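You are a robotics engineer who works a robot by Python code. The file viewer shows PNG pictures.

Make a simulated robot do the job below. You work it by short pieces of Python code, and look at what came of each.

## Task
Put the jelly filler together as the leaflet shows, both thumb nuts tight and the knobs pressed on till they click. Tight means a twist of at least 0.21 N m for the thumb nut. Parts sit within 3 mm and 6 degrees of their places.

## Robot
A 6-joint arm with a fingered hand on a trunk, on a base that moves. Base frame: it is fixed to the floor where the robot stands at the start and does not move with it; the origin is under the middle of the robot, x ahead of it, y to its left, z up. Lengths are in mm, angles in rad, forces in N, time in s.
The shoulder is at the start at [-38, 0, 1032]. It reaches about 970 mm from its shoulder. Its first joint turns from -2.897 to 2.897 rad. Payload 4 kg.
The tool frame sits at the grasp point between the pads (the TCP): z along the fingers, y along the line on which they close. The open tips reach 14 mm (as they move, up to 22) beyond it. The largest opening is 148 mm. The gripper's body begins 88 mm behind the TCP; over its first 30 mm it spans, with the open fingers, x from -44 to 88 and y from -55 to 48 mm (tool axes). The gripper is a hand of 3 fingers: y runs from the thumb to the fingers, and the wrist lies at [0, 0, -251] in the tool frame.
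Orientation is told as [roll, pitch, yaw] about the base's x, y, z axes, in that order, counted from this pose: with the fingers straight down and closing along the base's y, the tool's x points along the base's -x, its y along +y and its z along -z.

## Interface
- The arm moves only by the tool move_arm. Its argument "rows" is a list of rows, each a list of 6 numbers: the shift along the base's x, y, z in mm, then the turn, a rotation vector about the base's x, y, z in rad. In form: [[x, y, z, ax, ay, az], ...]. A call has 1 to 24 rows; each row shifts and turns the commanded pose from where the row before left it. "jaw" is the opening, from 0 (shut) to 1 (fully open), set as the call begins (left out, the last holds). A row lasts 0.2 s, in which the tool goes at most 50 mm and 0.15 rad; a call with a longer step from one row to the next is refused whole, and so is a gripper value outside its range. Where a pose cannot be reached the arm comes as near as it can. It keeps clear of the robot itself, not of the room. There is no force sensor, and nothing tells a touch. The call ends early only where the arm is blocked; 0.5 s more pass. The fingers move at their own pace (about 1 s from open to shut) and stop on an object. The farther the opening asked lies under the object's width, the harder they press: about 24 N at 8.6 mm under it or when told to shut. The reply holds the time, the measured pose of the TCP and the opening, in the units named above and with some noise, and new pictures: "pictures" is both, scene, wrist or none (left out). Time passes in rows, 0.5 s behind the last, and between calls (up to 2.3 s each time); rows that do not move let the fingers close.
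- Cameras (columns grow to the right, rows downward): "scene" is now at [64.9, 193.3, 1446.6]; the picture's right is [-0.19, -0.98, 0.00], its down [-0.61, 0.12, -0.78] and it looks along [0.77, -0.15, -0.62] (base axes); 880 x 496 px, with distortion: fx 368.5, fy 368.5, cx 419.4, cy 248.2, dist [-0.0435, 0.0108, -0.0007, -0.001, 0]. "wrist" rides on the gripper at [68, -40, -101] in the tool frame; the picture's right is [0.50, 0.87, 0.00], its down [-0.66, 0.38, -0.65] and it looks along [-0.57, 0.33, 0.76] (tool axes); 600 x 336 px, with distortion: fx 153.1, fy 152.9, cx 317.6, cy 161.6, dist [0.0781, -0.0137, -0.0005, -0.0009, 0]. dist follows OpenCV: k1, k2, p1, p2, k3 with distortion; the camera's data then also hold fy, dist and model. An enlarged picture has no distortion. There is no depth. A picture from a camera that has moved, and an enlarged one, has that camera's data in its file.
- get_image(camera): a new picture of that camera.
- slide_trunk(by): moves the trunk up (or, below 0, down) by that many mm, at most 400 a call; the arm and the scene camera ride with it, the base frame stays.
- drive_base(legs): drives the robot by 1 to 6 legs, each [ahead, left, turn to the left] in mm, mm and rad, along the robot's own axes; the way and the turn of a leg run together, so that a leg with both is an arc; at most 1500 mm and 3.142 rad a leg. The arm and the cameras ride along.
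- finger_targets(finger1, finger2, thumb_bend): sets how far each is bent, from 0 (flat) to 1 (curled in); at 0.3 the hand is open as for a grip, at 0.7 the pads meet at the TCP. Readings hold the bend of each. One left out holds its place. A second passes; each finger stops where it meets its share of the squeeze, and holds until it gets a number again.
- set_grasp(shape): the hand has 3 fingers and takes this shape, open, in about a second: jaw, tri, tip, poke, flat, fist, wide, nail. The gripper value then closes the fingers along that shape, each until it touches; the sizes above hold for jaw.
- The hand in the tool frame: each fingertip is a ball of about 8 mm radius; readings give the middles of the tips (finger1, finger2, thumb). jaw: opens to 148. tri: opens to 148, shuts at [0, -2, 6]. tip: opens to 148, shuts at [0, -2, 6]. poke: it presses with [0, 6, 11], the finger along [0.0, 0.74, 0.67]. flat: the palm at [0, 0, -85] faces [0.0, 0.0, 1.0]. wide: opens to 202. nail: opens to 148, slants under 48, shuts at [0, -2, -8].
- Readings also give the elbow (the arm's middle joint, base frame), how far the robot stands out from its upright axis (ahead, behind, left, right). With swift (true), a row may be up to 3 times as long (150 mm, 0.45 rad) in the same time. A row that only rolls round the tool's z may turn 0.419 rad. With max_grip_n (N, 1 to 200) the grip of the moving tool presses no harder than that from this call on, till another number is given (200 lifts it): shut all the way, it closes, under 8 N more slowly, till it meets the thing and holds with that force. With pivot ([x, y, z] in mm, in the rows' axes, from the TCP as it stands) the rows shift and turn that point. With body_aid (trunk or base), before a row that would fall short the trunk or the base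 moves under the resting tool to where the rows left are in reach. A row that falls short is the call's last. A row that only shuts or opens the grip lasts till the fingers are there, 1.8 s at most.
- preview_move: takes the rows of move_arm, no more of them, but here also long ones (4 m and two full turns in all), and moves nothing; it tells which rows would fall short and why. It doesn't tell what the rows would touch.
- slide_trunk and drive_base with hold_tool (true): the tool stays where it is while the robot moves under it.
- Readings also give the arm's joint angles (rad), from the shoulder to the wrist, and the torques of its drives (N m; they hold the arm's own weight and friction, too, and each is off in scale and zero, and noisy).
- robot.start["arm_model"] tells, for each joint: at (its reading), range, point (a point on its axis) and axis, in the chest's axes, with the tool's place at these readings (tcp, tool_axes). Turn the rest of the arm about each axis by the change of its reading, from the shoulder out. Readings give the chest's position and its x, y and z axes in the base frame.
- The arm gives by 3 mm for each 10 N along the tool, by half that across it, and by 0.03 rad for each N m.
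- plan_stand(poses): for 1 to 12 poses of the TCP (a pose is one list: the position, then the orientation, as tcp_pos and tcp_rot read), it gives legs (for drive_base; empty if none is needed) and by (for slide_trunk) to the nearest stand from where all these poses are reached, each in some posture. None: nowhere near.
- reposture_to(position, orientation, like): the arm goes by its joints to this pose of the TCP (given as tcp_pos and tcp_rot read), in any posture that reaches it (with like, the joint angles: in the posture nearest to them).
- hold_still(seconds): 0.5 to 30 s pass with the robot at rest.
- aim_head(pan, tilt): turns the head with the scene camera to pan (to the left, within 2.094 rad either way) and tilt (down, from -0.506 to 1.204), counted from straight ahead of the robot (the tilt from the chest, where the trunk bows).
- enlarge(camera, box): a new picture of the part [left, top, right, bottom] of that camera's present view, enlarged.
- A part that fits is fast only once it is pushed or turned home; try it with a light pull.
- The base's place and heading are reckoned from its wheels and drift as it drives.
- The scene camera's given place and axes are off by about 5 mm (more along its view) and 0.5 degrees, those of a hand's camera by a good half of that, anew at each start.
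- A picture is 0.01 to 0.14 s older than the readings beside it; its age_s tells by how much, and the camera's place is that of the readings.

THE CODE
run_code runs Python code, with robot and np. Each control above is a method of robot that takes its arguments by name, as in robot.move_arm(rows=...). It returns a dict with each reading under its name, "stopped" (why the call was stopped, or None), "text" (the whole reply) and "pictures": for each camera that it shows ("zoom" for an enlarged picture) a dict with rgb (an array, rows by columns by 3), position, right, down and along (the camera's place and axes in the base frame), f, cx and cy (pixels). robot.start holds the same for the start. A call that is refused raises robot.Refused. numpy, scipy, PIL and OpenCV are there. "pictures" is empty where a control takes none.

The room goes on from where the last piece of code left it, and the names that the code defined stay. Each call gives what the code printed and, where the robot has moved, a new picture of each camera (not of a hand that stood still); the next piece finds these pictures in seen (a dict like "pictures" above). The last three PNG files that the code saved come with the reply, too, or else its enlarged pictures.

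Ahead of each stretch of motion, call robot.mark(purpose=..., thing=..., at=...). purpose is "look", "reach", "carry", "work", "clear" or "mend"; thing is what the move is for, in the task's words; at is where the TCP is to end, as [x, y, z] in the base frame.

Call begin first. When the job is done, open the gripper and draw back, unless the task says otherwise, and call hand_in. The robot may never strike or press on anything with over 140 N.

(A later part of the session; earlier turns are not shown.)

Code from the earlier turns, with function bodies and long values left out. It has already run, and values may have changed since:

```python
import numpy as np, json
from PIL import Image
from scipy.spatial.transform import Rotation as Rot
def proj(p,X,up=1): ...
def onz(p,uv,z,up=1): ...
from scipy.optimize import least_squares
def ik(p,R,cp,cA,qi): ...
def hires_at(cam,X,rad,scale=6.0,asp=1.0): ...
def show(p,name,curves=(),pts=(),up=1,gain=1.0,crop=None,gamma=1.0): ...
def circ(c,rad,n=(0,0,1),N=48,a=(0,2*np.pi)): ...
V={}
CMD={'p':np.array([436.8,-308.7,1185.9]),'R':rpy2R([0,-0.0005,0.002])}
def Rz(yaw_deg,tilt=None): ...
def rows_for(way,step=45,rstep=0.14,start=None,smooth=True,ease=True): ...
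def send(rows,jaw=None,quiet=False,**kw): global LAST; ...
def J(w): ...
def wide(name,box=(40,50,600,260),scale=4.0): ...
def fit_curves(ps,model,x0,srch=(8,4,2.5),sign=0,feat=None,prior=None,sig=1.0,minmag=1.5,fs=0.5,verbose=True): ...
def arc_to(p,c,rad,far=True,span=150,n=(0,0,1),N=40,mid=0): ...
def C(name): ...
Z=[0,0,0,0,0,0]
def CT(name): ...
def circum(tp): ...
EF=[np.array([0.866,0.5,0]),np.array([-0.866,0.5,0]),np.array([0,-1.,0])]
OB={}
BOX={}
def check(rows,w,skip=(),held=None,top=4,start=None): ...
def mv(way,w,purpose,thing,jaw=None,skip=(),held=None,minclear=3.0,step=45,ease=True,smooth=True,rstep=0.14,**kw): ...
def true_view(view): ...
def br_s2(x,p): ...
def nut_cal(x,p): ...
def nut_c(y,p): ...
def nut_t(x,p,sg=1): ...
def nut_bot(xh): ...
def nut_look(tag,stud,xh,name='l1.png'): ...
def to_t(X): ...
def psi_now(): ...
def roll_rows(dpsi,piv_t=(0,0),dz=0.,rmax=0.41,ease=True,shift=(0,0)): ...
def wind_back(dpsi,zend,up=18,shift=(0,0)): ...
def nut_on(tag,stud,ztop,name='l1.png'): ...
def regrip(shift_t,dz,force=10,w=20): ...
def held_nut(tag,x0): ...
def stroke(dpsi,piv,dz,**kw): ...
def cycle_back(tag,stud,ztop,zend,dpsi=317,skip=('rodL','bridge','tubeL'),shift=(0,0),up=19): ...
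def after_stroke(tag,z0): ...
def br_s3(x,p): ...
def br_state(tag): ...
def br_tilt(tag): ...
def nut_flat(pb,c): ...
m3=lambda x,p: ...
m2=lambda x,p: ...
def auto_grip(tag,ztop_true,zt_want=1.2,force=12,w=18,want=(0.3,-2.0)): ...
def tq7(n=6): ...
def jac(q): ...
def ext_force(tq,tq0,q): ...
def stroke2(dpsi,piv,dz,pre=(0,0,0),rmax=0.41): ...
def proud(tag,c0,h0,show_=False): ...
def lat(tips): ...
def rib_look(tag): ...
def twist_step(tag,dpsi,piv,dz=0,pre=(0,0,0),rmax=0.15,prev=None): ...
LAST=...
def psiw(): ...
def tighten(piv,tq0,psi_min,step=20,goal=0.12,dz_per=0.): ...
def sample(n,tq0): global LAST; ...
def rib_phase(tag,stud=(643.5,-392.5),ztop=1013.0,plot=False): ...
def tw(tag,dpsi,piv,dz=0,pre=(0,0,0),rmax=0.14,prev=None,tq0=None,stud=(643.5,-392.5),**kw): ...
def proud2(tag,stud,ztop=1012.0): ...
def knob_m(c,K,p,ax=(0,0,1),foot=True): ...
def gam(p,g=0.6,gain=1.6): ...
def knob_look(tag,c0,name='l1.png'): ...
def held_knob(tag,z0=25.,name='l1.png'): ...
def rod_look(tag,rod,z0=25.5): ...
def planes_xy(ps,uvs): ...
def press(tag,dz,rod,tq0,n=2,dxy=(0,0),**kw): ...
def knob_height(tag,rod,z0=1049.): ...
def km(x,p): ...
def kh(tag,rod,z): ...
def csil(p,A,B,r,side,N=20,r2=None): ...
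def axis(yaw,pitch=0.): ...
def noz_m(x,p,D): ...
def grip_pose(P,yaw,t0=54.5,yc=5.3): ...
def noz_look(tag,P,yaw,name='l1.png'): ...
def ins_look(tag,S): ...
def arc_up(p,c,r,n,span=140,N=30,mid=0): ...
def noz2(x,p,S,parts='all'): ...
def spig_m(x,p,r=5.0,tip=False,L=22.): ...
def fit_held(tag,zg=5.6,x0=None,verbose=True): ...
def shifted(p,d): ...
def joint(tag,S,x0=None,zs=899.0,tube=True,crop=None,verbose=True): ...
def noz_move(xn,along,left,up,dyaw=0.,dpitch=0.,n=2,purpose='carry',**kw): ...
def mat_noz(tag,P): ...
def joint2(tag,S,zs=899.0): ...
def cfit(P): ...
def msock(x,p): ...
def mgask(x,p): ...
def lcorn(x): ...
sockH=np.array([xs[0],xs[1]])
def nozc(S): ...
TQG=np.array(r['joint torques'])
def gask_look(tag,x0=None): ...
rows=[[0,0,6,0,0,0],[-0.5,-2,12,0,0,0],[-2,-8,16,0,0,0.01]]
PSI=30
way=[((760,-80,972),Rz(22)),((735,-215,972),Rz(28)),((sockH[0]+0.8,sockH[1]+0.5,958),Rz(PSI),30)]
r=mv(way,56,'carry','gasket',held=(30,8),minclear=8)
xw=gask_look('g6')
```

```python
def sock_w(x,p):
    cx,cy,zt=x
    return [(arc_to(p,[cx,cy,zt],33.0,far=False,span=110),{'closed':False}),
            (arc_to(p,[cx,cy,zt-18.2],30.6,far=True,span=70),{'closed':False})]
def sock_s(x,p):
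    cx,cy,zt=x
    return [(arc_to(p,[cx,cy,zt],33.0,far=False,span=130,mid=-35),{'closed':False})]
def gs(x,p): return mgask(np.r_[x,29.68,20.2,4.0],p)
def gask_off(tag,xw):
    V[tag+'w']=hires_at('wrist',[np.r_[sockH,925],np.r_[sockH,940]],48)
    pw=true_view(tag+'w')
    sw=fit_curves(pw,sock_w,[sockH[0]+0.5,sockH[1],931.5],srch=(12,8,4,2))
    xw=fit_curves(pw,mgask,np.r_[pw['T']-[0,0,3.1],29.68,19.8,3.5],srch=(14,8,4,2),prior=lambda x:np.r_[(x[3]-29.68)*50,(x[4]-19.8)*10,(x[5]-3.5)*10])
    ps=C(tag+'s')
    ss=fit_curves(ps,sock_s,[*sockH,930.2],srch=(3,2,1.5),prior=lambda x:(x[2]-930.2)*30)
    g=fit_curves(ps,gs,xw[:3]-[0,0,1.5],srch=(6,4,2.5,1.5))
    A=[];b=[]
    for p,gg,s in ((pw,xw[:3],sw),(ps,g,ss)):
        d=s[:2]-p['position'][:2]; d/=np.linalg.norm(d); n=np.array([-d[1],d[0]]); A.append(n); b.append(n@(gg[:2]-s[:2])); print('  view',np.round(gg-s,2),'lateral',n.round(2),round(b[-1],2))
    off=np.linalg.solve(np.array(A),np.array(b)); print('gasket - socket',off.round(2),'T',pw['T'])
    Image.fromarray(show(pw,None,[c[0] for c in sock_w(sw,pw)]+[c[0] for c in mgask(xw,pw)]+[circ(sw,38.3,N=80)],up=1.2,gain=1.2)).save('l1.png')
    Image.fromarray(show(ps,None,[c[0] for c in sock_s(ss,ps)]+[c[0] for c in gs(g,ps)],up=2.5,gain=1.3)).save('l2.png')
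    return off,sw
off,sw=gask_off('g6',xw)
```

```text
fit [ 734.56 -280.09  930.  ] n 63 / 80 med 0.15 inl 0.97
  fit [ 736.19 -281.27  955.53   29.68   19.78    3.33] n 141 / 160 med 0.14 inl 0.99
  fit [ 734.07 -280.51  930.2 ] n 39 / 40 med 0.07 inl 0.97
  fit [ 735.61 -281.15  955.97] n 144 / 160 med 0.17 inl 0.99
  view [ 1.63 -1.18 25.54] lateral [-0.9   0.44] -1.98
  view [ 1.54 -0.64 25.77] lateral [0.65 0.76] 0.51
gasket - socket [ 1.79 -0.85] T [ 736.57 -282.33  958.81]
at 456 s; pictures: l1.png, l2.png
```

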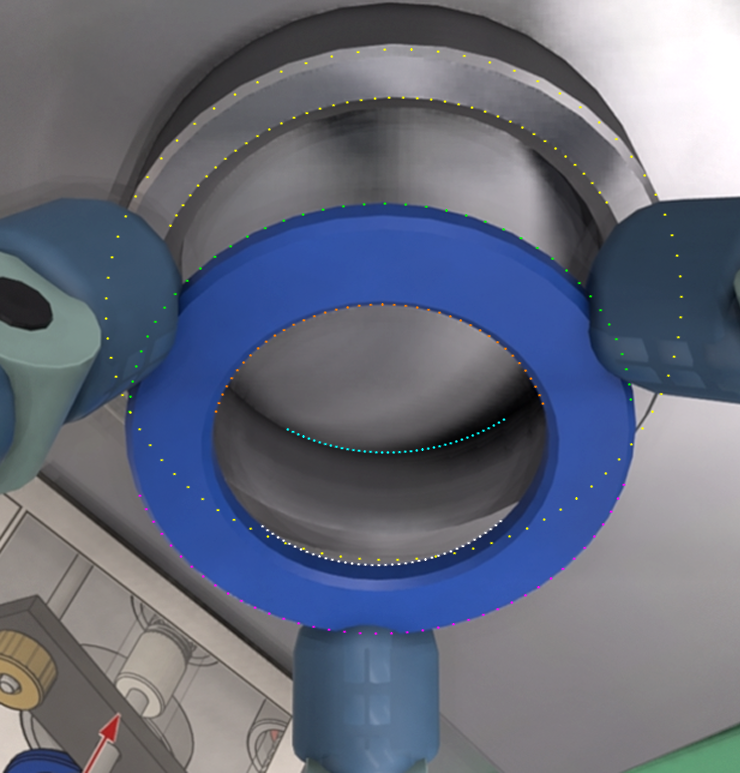

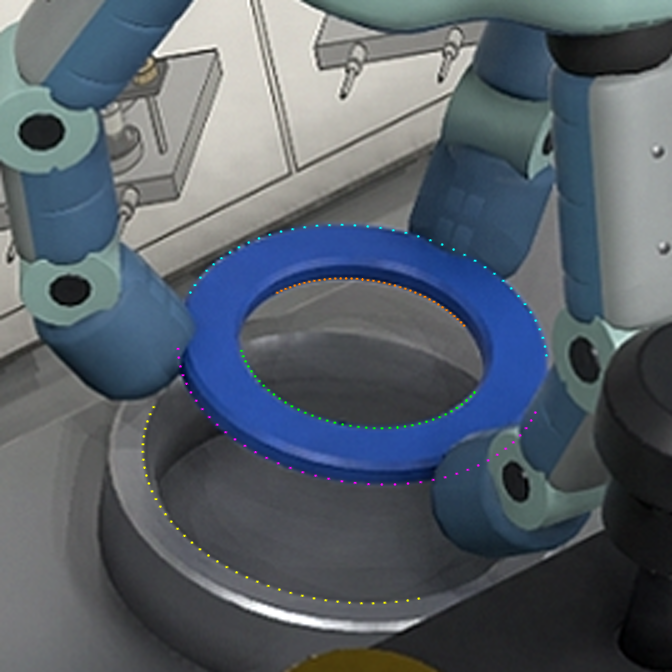

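```python
d=np.array([-0.9,0.8,-12.0])
rows=[list(map(float,np.r_[d*f,0,0,0])) for f in (0.6,0.4)]
check(rows,56)
robot.mark(purpose='carry',thing='gasket',at=list(map(float,CMD['p']+d)))
TQG=np.array(LAST['joint torques'])
r=send(rows,pictures='none'); print(ext_force(r['joint torques'],TQG,r['joint angles']).round(2))
T=np.array(LAST['tcp_pos']); V['g7s']=hires_at('scene',[T-[0,0,5]],55)
off,sw=gask_off('g7',xw)
```

```text
clear: [(1.2, 'sockH', 'f1', 1), (14.9, 'bridge', 'f1', 1), (19.8, 'plate', 'f1', 1), (23.4, 'knobOnR', 'cam', 1)]
t 457.0 tcp [734.9, -281.4, 946.0] rot [-0.006, -0.001, 0.527] err [ 1.29 -2.09  0.  ] [-4.7 -3.9  3.4] w 52.5 stop None
   tips [[29.9, 17.6, 4.9], [-31.5, 18.3, 6.7], [-0.5, -32.6, 5.6]] q [0.456, 0.895, 0.0, 1.129, 0.04, 1.035, -2.571] tq [0.89, -22.38, 0.55, -6.97, -0.01, -0.11, 0.05] chest [119.8, 2.6, 1163.6]
[-0.44 -0.2   0.09 -0.01]
  fit [ 734.75 -280.76  930.07] n 55 / 80 med 0.26 inl 0.95
  fit [ 734.39 -280.62  942.94   29.68   19.83    3.5 ] n 139 / 160 med 0.13 inl 1.0
  fit [ 733.93 -280.61  930.2 ] n 27 / 40 med 0.08 inl 0.96
  fit [ 732.78 -279.68  944.04] n 143 / 160 med 0.17 inl 0.99
  view [-0.37  0.14 12.87] lateral [-0.88  0.47] 0.39
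  view [-1.15  0.93 13.84] lateral [0.65 0.76] -0.04
gasket - socket [-0.32  0.23] T [ 734.78 -281.73  946.36]
at 457 s; pictures: scene, wrist, l1.png, l2.png
```

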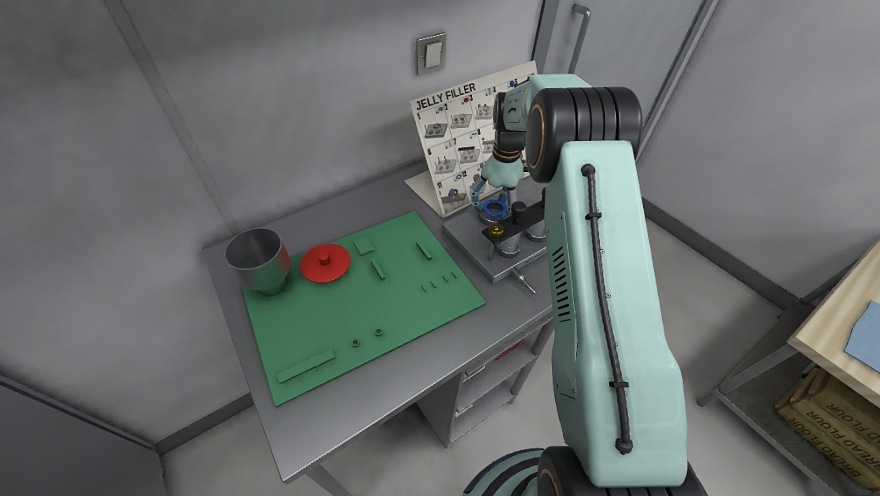

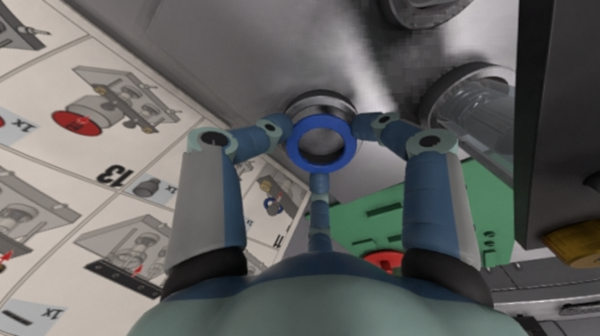

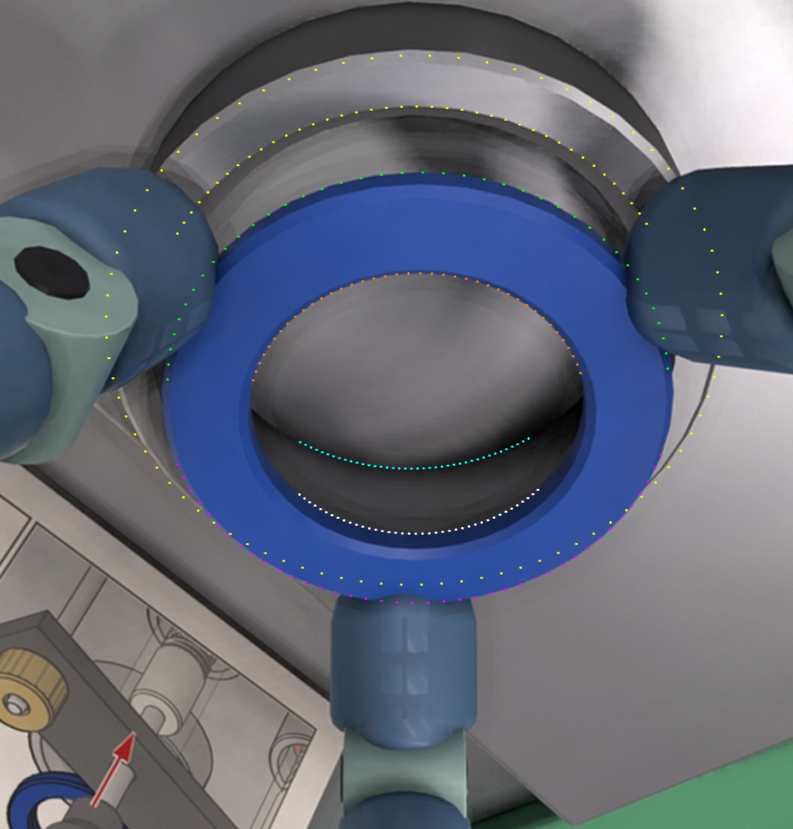

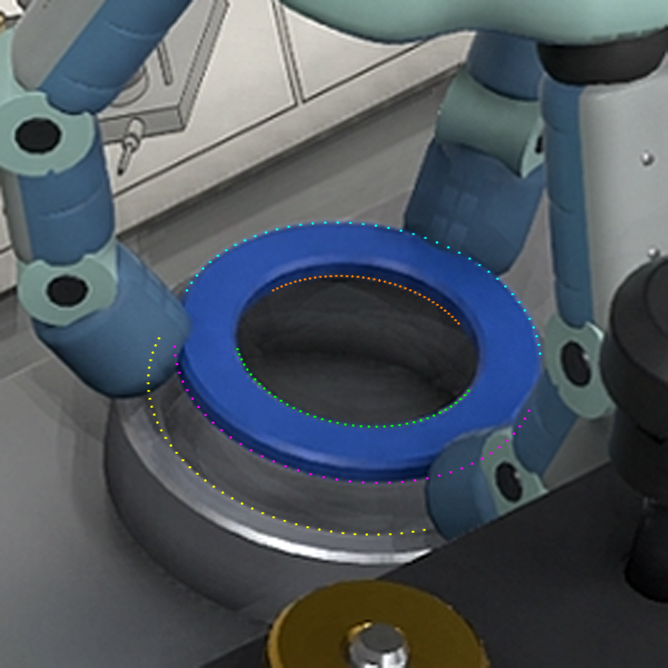

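```python
robot.mark(purpose='clear',thing='gasket',at=list(map(float,CMD['p'])))
r=send([Z],jaw=J(70),pictures='none')
V['g8']=hires_at('wrist',[np.r_[sockH,915],np.r_[sockH,935]],48); V['g8s']=hires_at('scene',[np.r_[sockH,925]],55)
pw=true_view('g8'); ps=C('g8s')
cur=lambda c,z:[circ([c[0],c[1],z],20.2,N=60),circ([c[0],c[1],z],29.7,N=60)]
Image.fromarray(show(pw,None,cur(sw,916),up=1.2,gain=1.2)).save('l1.png')
Image.fromarray(show(ps,None,cur(sockH,916),up=2.5,gain=1.3)).save('l2.png')
```

```text
t 458.2 tcp [734.8, -281.4, 946.2] rot [-0.006, -0.001, 0.527] err [ 1.19 -2.09  0.2 ] [-4.7 -3.9  3.4] w 69.6 stop None
   tips [[37.2, 20.7, 6.2], [-38.0, 22.3, 6.5], [0.4, -43.1, 6.4]] q [0.457, 0.895, 0.0, 1.129, 0.04, 1.035, -2.571] tq [0.78, -21.68, 0.27, -6.93, -0.07, -0.02, 0.06] chest [119.8, 2.6, 1163.6]
at 458 s; pictures: scene, wrist, l1.png, l2.png
```

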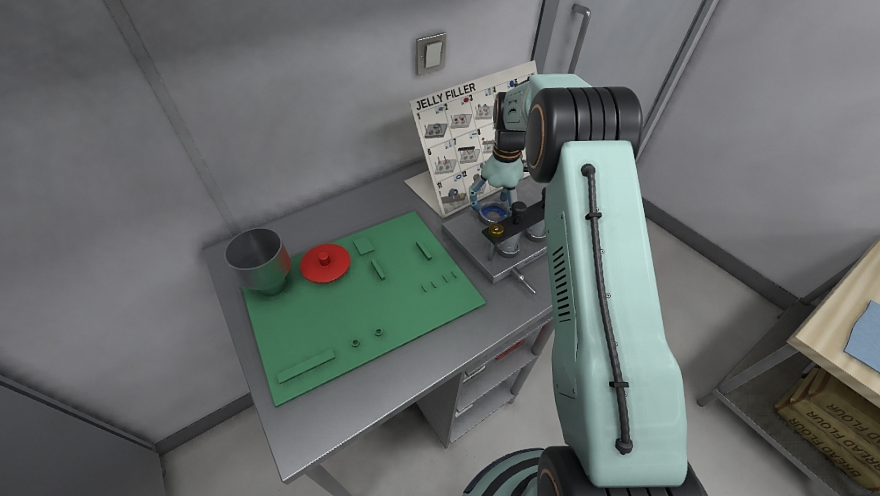

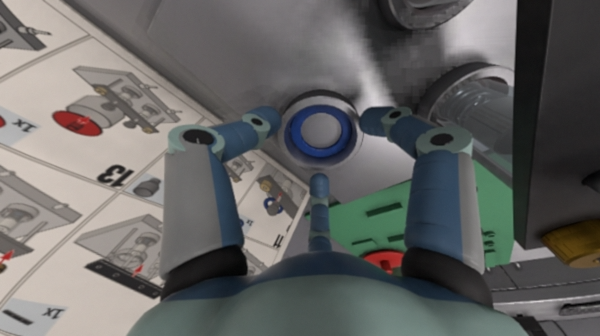

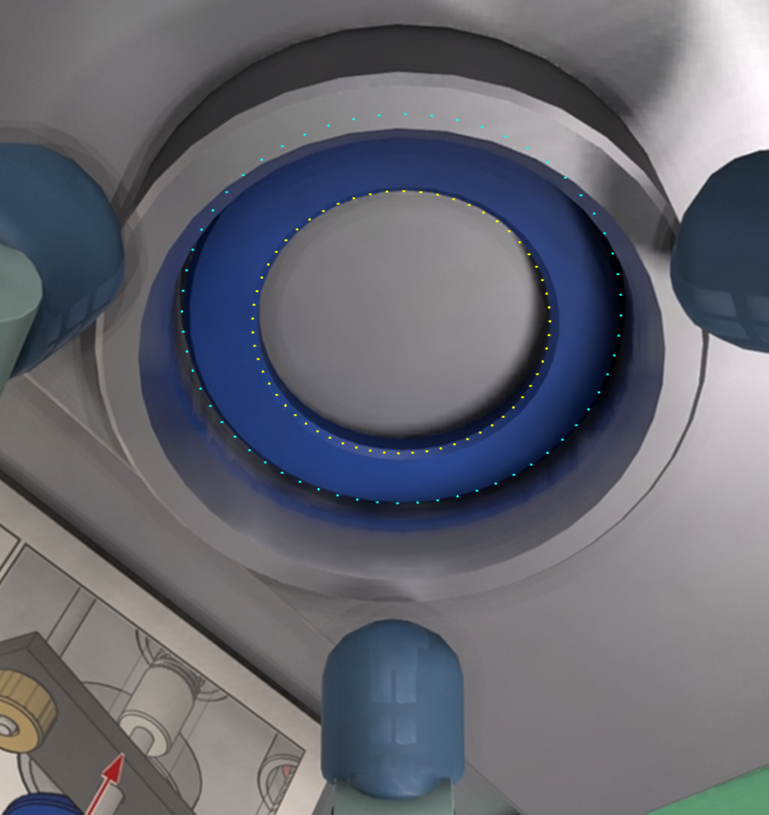

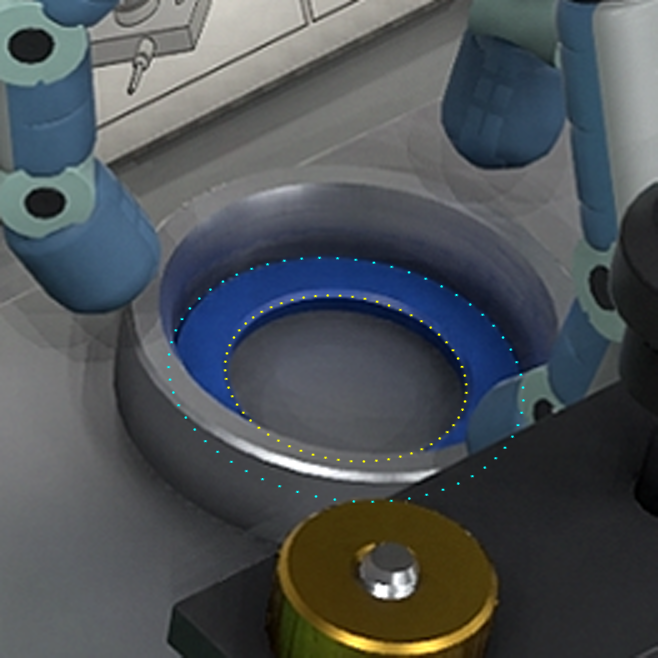

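```python
V['hop2']=hires_at('scene',[np.array([777.7,274.1,900.]),np.array([777.7,274.1,1000.])],70)
ph=C('hop2')
def mhop(x,p):
    cx,cy,zt,Ro,Ri,zs,Rn=x
    return [(circ([cx,cy,zt],Ri,N=60),{}),
            (arc_to(p,[cx,cy,zt],Ro,far=True,span=170),{'closed':False}),
            (arc_to(p,[cx,cy,zt],Ro,far=False,span=120),{'closed':False}),
            (arc_to(p,[cx,cy,888.5],Rn,far=False,span=150),{'closed':False}),
            (arc_to(p,[cx,cy,zs],Ro,far=False,span=40,mid=-62),{'closed':False}),
            (arc_to(p,[cx,cy,zs],Ro,far=False,span=30,mid=65),{'closed':False})]
xh=fit_curves(ph,mhop,[777.7,274.1,1012,56,53.5,950,30],srch=(4,3,2,1.5))
Image.fromarray(show(ph,None,[c[0] for c in mhop(xh,ph)],up=2,gain=1.3)).save('l1.png')
V['lid2']=hires_at('scene',[np.array([778.5,146.7,900.])],68)
pl=C('lid2')
Image.fromarray(show(pl,None,up=2.5,gain=1.2)).save('l2.png')
```

```text
fit [ 775.76  272.9  1015.51   56.24   53.19  949.75   29.66] n 243 / 260 med 0.2 inl 0.98
at 458 s; pictures: l1.png, l2.png
```

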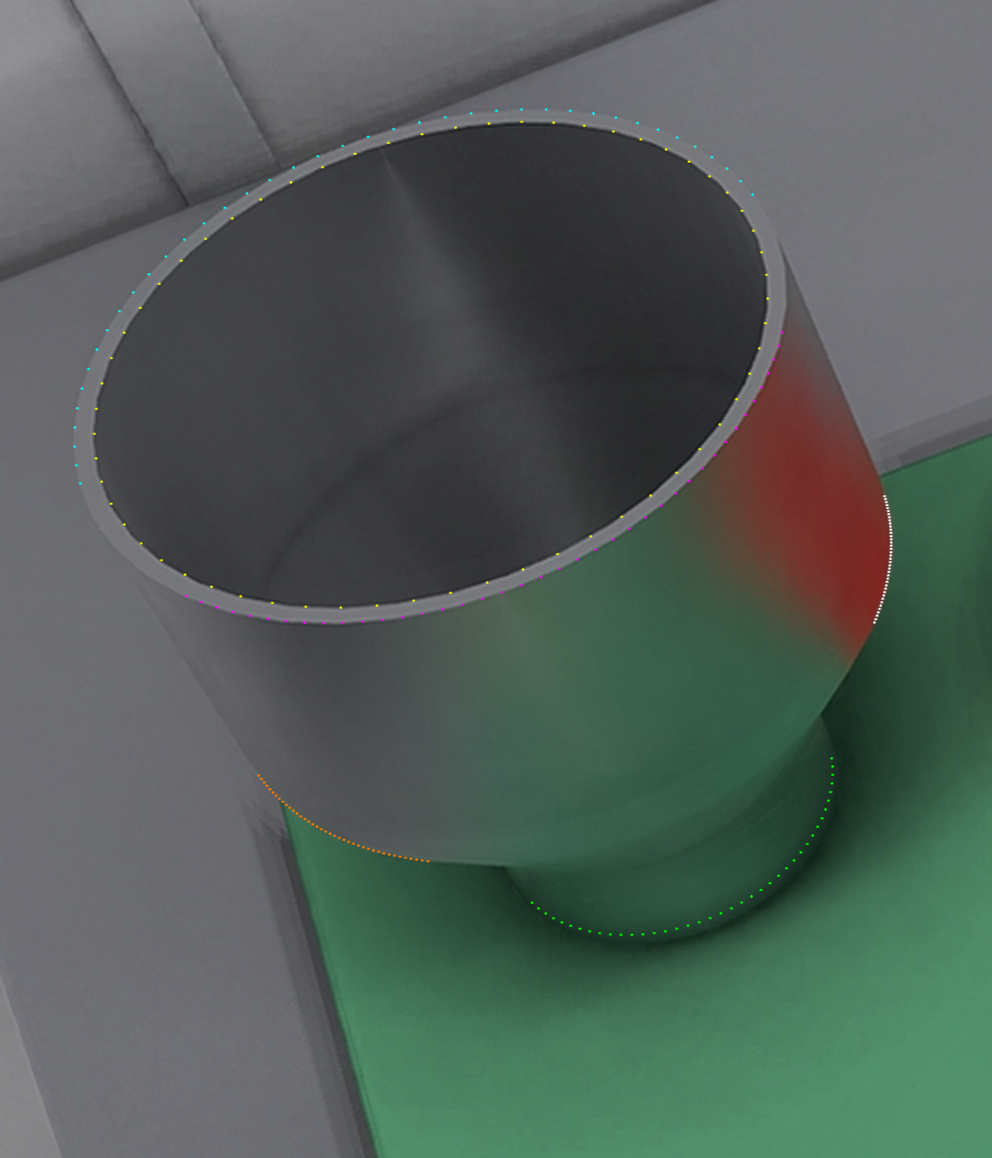

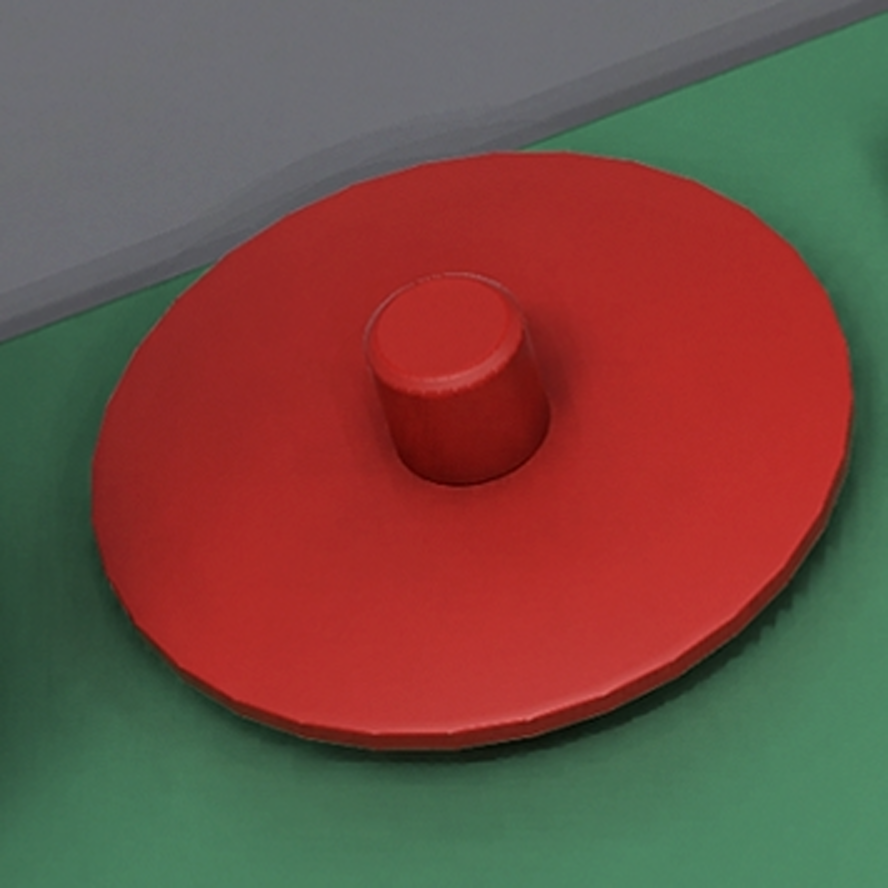

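```python
hop=np.array([776.5,273.3])
cp=np.array(LAST['chest position']); cA=np.array(LAST['chest axes'])
for z in (985,1000,1020,1040,1060,1080):
    q,e=ik(np.r_[hop,z],Rz(-22),cp,cA,np.array([-0.4,0.9,0,1.0,0,1.1,-0.8])); print(z,q.round(2),round(e,2))
for z in (1015,1040,1060,1080,1100,1130):
    q,e=ik(np.r_[sockH,z],Rz(-22),cp,cA,np.array([0.4,0.9,0,1.0,0,1.1,-1.6])); print(z,q.round(2),round(e,2))
print(robot.start['arm_model'])
```

```text
985 [-0.41  0.97  0.    0.86 -0.04  1.24 -0.76] 0.0
1000 [-0.41  0.96  0.    0.84 -0.04  1.26 -0.76] 0.0
1020 [-0.41  0.94  0.    0.81 -0.04  1.31 -0.76] 0.0
1040 [-0.41  0.93  0.    0.78 -0.04  1.35 -0.77] 0.0
1060 [-0.41  0.92  0.    0.74 -0.04  1.4  -0.77] 0.0
1080 [-0.42  0.92  0.    0.69 -0.03  1.46 -0.77] 0.0
1015 [ 0.46  0.82  0.    1.08  0.04  1.17 -1.66] 0.0
1040 [ 0.46  0.8   0.    1.05  0.04  1.22 -1.66] 0.0
1060 [ 0.46  0.78  0.    1.02  0.04  1.27 -1.66] 0.0
1080 [ 0.46  0.77  0.    0.98  0.04  1.32 -1.66] 0.0
1100 [ 0.47  0.76  0.    0.94  0.04  1.37 -1.66] 0.0
1130 [ 0.47  0.75  0.    0.87  0.04  1.45 -1.66] 0.0
{'at': [0.92886, 0.03421, 0.0, 1.40412, 0.14853, 1.59069, -2.48762], 'range': [[-2.86234, 2.86234], [-1.46608, 2.05949], [0.0, 0.0], [0.03491, 2.56563], [-2.86234, 2.86234], [-2.00713, 2.00713], [-3.00197, 3.00197]], 'point': [[30.0, 0.0, -167.5], [30.0, 0.0, 0.0], [32.3, -3.1, 112.3], [60.4, -40.7, 372.9], [123.1, -124.5, 425.2], [262.6, -311.1, 456.2], [275.5, -311.1, 387.4]], 'axis': [[0.0, 0.0, -1.0], [0.8009, 0.5988, 0.0], [0.0, 0.0, 0.0], [0.8009, 0.5988, 0.0], [0.5935, -0.7939, 0.132], [0.7804, 0.6078, 0.1466], [0.1849, -0.0003, -0.9828]], 'slides': [False, False, False, False, False, False, False], 'tcp': [308.9, -311.1, 209.8], 'tool_axes': [[-0.9828, 0.0007, -0.1849], [0.0007, 1.0, -0.0002], [0.1849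, -0.0003, -0.9828]]}
at 458 s; pictures: none, as the robot has not moved
```

```python
OB['hopper']=[(hop,31,889,915),(hop,45,915,935),(hop,56.3,935,1017)]
way=[((738,-272,975),Rz(28)),((748,-205,1012),Rz(20)),((754,-120,1035),Rz(10))]
rows1=rows_for(way,45,ease=False); print(len(rows1),check(rows1,70))
st=dict(p=np.array(way[-1][0],float),R=way[-1][1])
way2=[((768,110,1062),Rz(-10)),((775,235,1060),Rz(-20)),((*hop,1040),Rz(-22),30)]
rows2=rows_for(way2,47,start=st,ease=True); print(len(rows2),check(rows2,138,start=st))
print(robot.preview_move(rows=rows1+rows2)['text'])
print(np.round(rows1+rows2,2))
```

```text
clear: [(8.8, 'sockH', 'th', 0), (15.7, 'bridge', 'f1', 0), (24.1, 'knobOnR', 'cam', 0), (27.4, 'plate', 'f1', 0)]
5 8.8
clear: [(18.2, 'hopper', 'f1', 10), (92.9, 'leaflet', 'th', 0), (93.6, 'bridge', 'f1', 0), (102.5, 'nutOnL', 'f1', 0)]
11 18.2
every row is in reach
fingertips at the last pose, as now bent (base frame): [[751.0, 305.0, 1034.0], [821.0, 278.0, 1034.0], [761.0, 232.0, 1034.0]]
[[ 5.45 18.83 30.37 -0.    0.   -0.05]
 [ 5.04 30.37 21.22  0.    0.   -0.07]
 [ 4.22 35.28 15.74  0.    0.   -0.07]
 [ 3.02 37.14 11.47  0.    0.   -0.08]
 [ 2.66 37.69 10.2   0.    0.   -0.08]
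 [ 1.54 25.28  2.97  0.    0.   -0.03]
 [ 2.31 37.92  4.45  0.    0.   -0.06]
 [ 2.56 42.13  4.95  0.    0.   -0.06]
 [ 2.56 42.13  4.95  0.    0.   -0.06]
 [ 2.56 42.13  4.9   0.    0.   -0.06]
 [ 2.52 42.19  3.68  0.    0.   -0.06]
 [ 2.41 42.37  0.4   0.    0.   -0.06]
 [ 2.35 42.08 -0.9   0.    0.   -0.06]
 [ 2.01 37.71 -3.72  0.    0.   -0.06]
 [ 1.11 24.96 -9.14  0.    0.   -0.02]
 [ 0.56 14.42 -7.53  0.    0.   -0.01]]
at 458 s; pictures: scene, wrist
```

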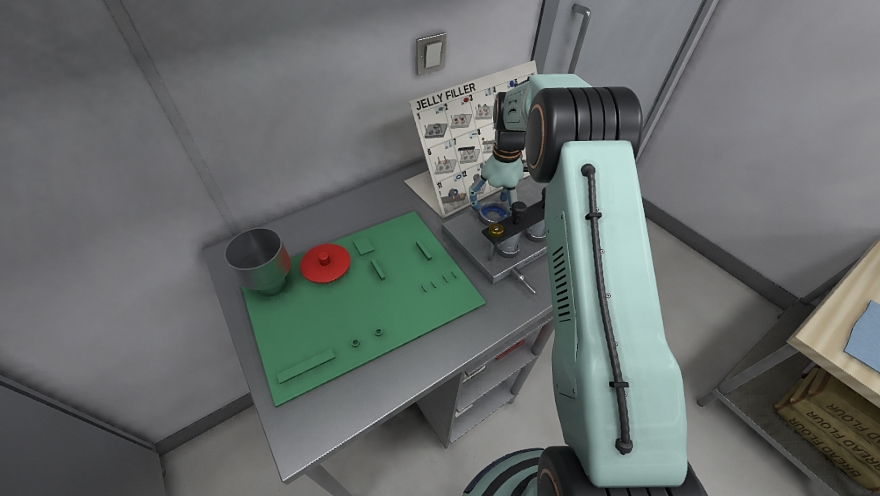

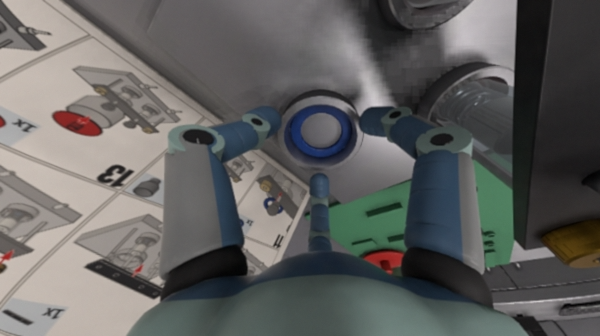

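```python
rows1=[[1.5,3,16,0,0,-0.01]]+rows_for([((740,-258,988),Rz(27)),((748,-205,1015),Rz(20)),((754,-120,1035),Rz(10))],45,ease=False,start=dict(p=CMD['p']+[1.5,3,16],R=Rot.from_rotvec([0,0,-0.01]).as_matrix()@CMD['R']))
assert check(rows1,70)>3
robot.mark(purpose='clear',thing='gasket',at=[754.,-120.,1035.])
r=send(rows1,pictures='none',quiet=True)
r=mv(way2,132,'reach','hopper',jaw=132,step=47,minclear=10)
print(circum(np.array(LAST['fingertips'])))
V['h1']=hires_at('wrist',[np.r_[hop,1017]],70,scale=4.0); V['h1s']=hires_at('scene',[np.r_[hop,1000],np.r_[hop,1090]],100,scale=4.0)
pw=true_view('h1')
def mrim(x,p):
    cx,cy,zt=x[:3]
    return [(arc_to(p,[cx,cy,zt],53.2,far=False,span=150),{'closed':False}),(arc_to(p,[cx,cy,zt],53.2,far=True,span=150),{'closed':False}),(arc_to(p,[cx,cy,zt],56.2,far=True,span=150),{'closed':False})]
Image.fromarray(show(pw,None,[circ([*hop,1016],56.2,N=90),circ([*hop,1016],53.2,N=90)],up=1,gain=1.2)).save('l1.png')
Image.fromarray(show(C('h1s'),None,up=1.5,gain=1.3)).save('l2.png')
```

```text
clear: [(5.7, 'sockH', 'th', 0), (14.1, 'bridge', 'f1', 0), (23.8, 'plate', 'f1', 0), (23.9, 'knobOnR', 'cam', 0)]
clear: [(16.5, 'hopper', 'f1', 10), (93.0, 'leaflet', 'th', 0), (94.1, 'bridge', 'f1', 0), (103.0, 'nutOnL', 'f1', 0)]
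t 462.3 tcp [777.3, 272.4, 1041.1] rot [0.0, -0.003, -0.378] err [ 0.8 -0.9  1.1] [-1.1 -2.8  6. ] w 130.9 stop None
   tips [[64.7, 37.4, 6.1], [-64.6, 37.0, 6.1], [-0.1, -73.7, 6.2]] q [-0.414, 0.93, 0.0, 0.778, -0.037, 1.353, -0.77] tq [-1.09, -23.04, 0.32, -7.38, 0.02, -0.05, 0.04] chest [119.7, 2.5, 1163.6]
(array([0.16, 0.59]), np.float64(74.29449714919406))
at 462 s; pictures: scene, wrist, l1.png, l2.png
```

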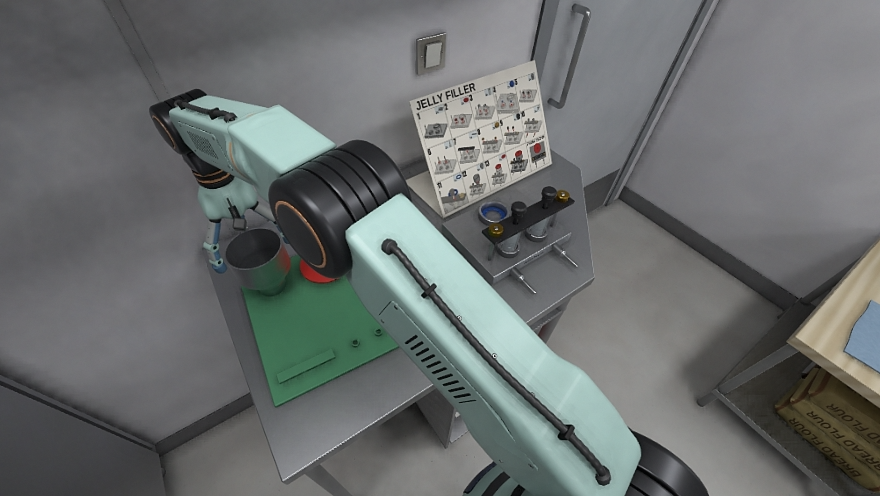

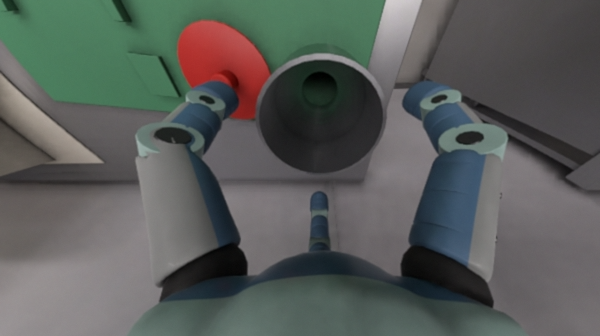

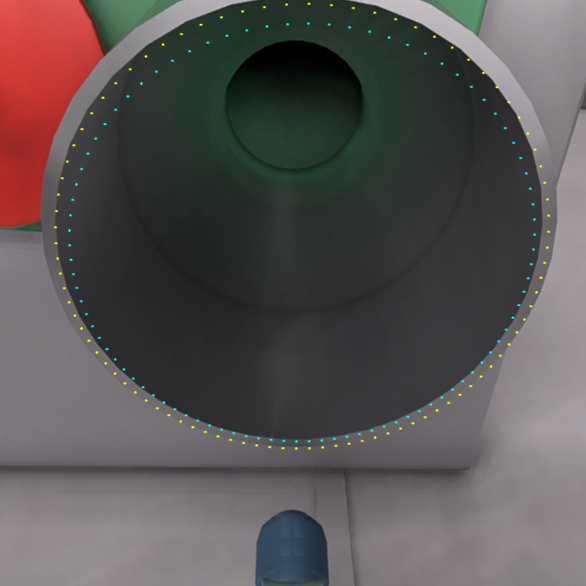

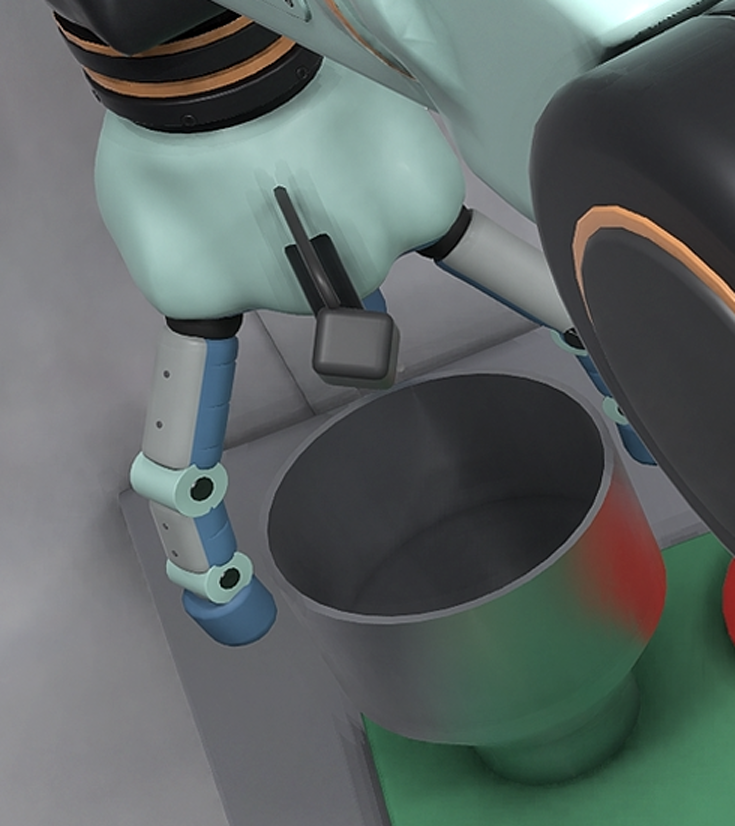

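```python
V['h1']=hires_at('wrist',[np.r_[hop,1020],np.r_[hop,1000]],80,scale=5.0)
pw=true_view('h1')
def mrim(x,p,Ri=53.2,Ro=56.2):
    cx,cy,zt=x[:3]
    return [(circ([cx,cy,zt],Ri,N=90),{}),(arc_to(p,[cx,cy,zt],Ro,far=True,span=170),{'closed':False})]
ps=C('hop2')
def mboth(x,p):
    # wrist and scene share the radii; the scene has its own small offset
    if p is pw: return mrim(x[:3],p,x[3],x[4])
    return mrim(x[:3]+x[5:8],p,x[3],x[4])+[(arc_to(p,x[:3]+x[5:8],x[4],far=False,span=120),{'closed':False})]
P=[onz(pw,np.array(u),1020) for u in [(0,0)]]
x=fit_curves(pw,mrim,[774.5,273,1020.5],srch=(10,6,4,2))
xb=fit_curves([pw,ps],mboth,np.r_[x,53.2,56.2,np.array(xh[:3])-x],srch=(3,2),prior=lambda x:np.r_[(x[5:7])*0.3,(x[7]+2.3)*0.3])
print('T',pw['T'],'rel',x-pw['T'])
Image.fromarray(show(pw,None,[c[0] for c in mrim(x,pw)],up=1,gain=1.2)).save('l1.png')
pf=wide('h1w',box=(110,60,530,290),scale=3.0)
Image.fromarray(show(CT('h1w'),None,up=1,gain=1.2)).save('l2.png')
print(EF)
```

```text
fit [ 771.94  271.81 1019.77] n 122 / 130 med 0.19 inl 0.99
  fit [ 771.47  271.73 1020.58   52.84   55.85    0.5     0.61   -1.49] n 292 / 300 med 0.17 inl 1.0
T [ 777.74  272.12 1040.64] rel [ -5.8   -0.3  -20.87]
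[array([0.87, 0.5 , 0.  ]), array([-0.87,  0.5 ,  0.  ]), array([ 0., -1.,  0.])]
at 462 s; pictures: l1.png, l2.png
```

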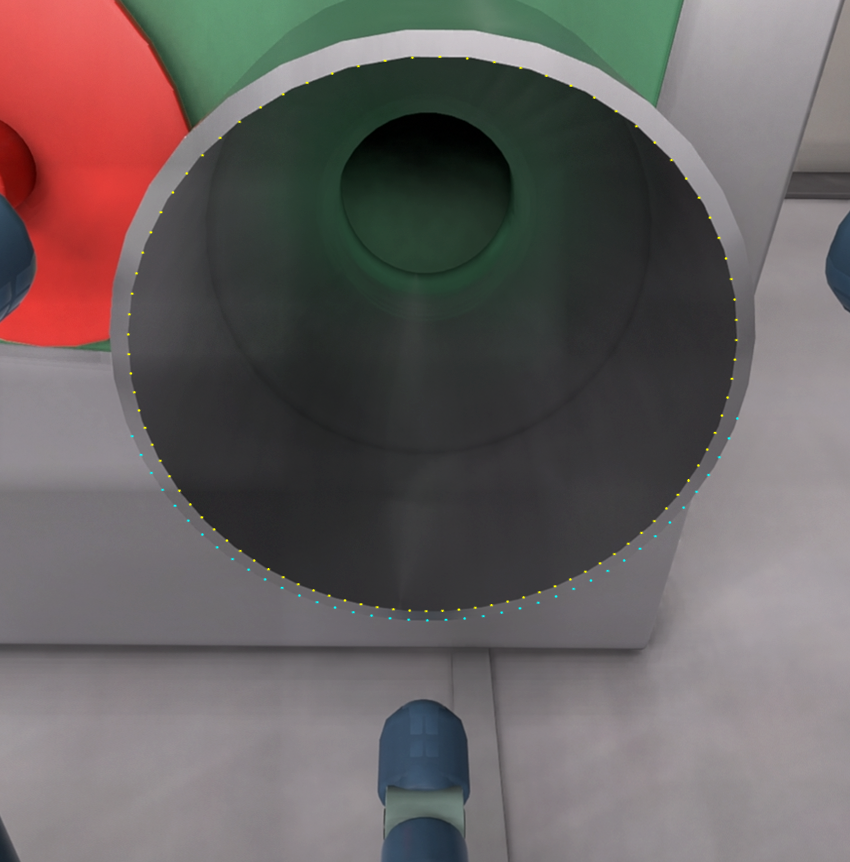

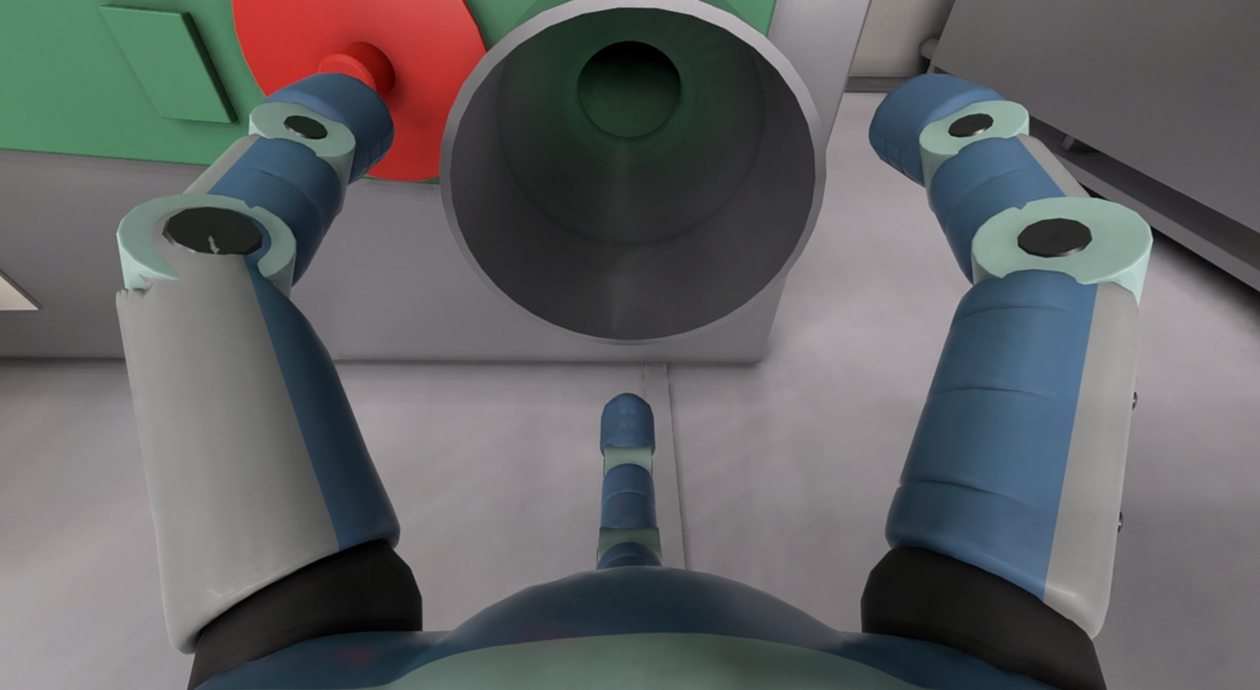

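```python
pt=CT('h1w')
def ray(p,uv):
    d=np.array(p['right'])*(uv[0]-p['cx'])/p['f']+np.array(p['down'])*(uv[1]-p['cy'])/p['f']+np.array(p['along']); return np.array(p['position']),d
for nm,e,uvs in (('f1',EF[0],[(970,125),(1055,237)]),('th',EF[2],[(306,127),(213,231)])):
    n=np.cross([0,0,1],e)
    if n@np.array(pt['position'])<0: n=-n
    for offs in (9,10,11):
        o=[]
        for uv in uvs:
            P0,d=ray(pt,uv); t=(offs-n@P0)/(n@d); X=P0+t*d; o.append((round(X@e,1),round(X[2],1)))
        print(nm,offs,o)
```

```text
f1 9 [(np.float64(76.4), np.float64(-15.8)), (np.float64(69.9), np.float64(-48.6))]
f1 10 [(np.float64(75.7), np.float64(-17.2)), (np.float64(69.3), np.float64(-49.5))]
f1 11 [(np.float64(75.0), np.float64(-18.7)), (np.float64(68.7), np.float64(-50.4))]
th 9 [(np.float64(75.1), np.float64(-16.2)), (np.float64(70.9), np.float64(-48.7))]
th 10 [(np.float64(74.4), np.float64(-17.7)), (np.float64(70.4), np.float64(-49.6))]
th 11 [(np.float64(73.8), np.float64(-19.3)), (np.float64(69.8), np.float64(-50.6))]
at 462 s; pictures: none, as the robot has not moved
```

```python
def ray(p,uv,up=1):
    u=(np.array(uv,float)+0.5)/up-0.5
    def f(xy): 
        X=np.array(p['position'])+500*(np.array(p['right'])*xy[0]+np.array(p['down'])*xy[1]+np.array(p['along']))
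        return proj(p,X)[0]-u
    xy=least_squares(f,[(u[0]-p['cx'])/p['f'],(u[1]-p['cy'])/p['f']]).x
    d=np.array(p['right'])*xy[0]+np.array(p['down'])*xy[1]+np.array(p['along'])
    return np.array(p['position'],float),d/np.linalg.norm(d)
print(onz(pw,proj(pw,np.array([770,250,1000.]))[0],1000))
hop=np.array([771.7,271.8]); OB['hopper']=[(hop,31,889,915),(hop,45,915,935),(hop,56,935,1020.5)]
d=np.array([-4.8,0.3,-43.5])
rows=[list(map(float,np.r_[d[:2]*fx,d[2]*fz,0,0,0])) for fx,fz in ((0.8,0.2),(0.2,0.35),(0,0.3),(0,0.15))]
check(rows,132)
robot.mark(purpose='reach',thing='hopper',at=list(map(float,CMD['p']+d)))
r=send(rows,pictures='none'); TQH=np.array(r['joint torques'])
def hop_w(tag,x0=None,up=0.8):
    T=np.array(LAST['tcp_pos'])
    V[tag]=hires_at('wrist',[T+[0,0,24],T-[0,0,20]],68,scale=4.0)
    pw=true_view(tag)
    x=fit_curves(pw,lambda x,p:mrim(x,p,52.84,55.85),pw['T']+[0,0,24] if x0 is None else x0,srch=(14,10,6,4,2))
    print('T',pw['T'],'rim rel',x-pw['T'])
    Image.fromarray(show(pw,None,[c[0] for c in mrim(x,pw,52.84,55.85)],up=up,gain=1.2)).save('l1.png')
    return x
x=hop_w('h2',np.r_[hop,1020.4],up=1.2)
V['h2s']=hires_at('scene',[np.r_[hop,900],np.r_[hop,1060]],90,scale=4.0)
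Image.fromarray(show(C('h2s'),None,up=1.5,gain=1.3)).save('l2.png')
```

```text
[ 770.  250. 1000.]
clear: [(1.7, 'hopper', 'th', 3), (77.5, 'lid', 'th', 3), (93.7, 'mat', 'th', 3), (97.2, 'table', 'f1', 3)]
t 463.6 tcp [771.6, 273.7, 997.5] rot [0.002, -0.002, -0.378] err [-0.1  0.1  1. ] [ 1.1 -2.6  6. ] w 130.9 stop None
   tips [[64.7, 37.4, 6.1], [-64.6, 37.0, 6.1], [-0.1, -73.7, 6.2]] q [-0.415, 0.939, 0.0, 0.887, -0.038, 1.236, -0.764] tq [-0.95, -22.26, 0.49, -7.29, -0.04, -0.05, 0.06] chest [119.8, 2.6, 1163.6]
  fit [ 771.22  271.79 1019.73] n 129 / 130 med 0.2 inl 0.98
T [771.88 272.97 996.91] rim rel [-0.66 -1.18 22.82]
at 464 s; pictures: scene, wrist, l1.png, l2.png
```

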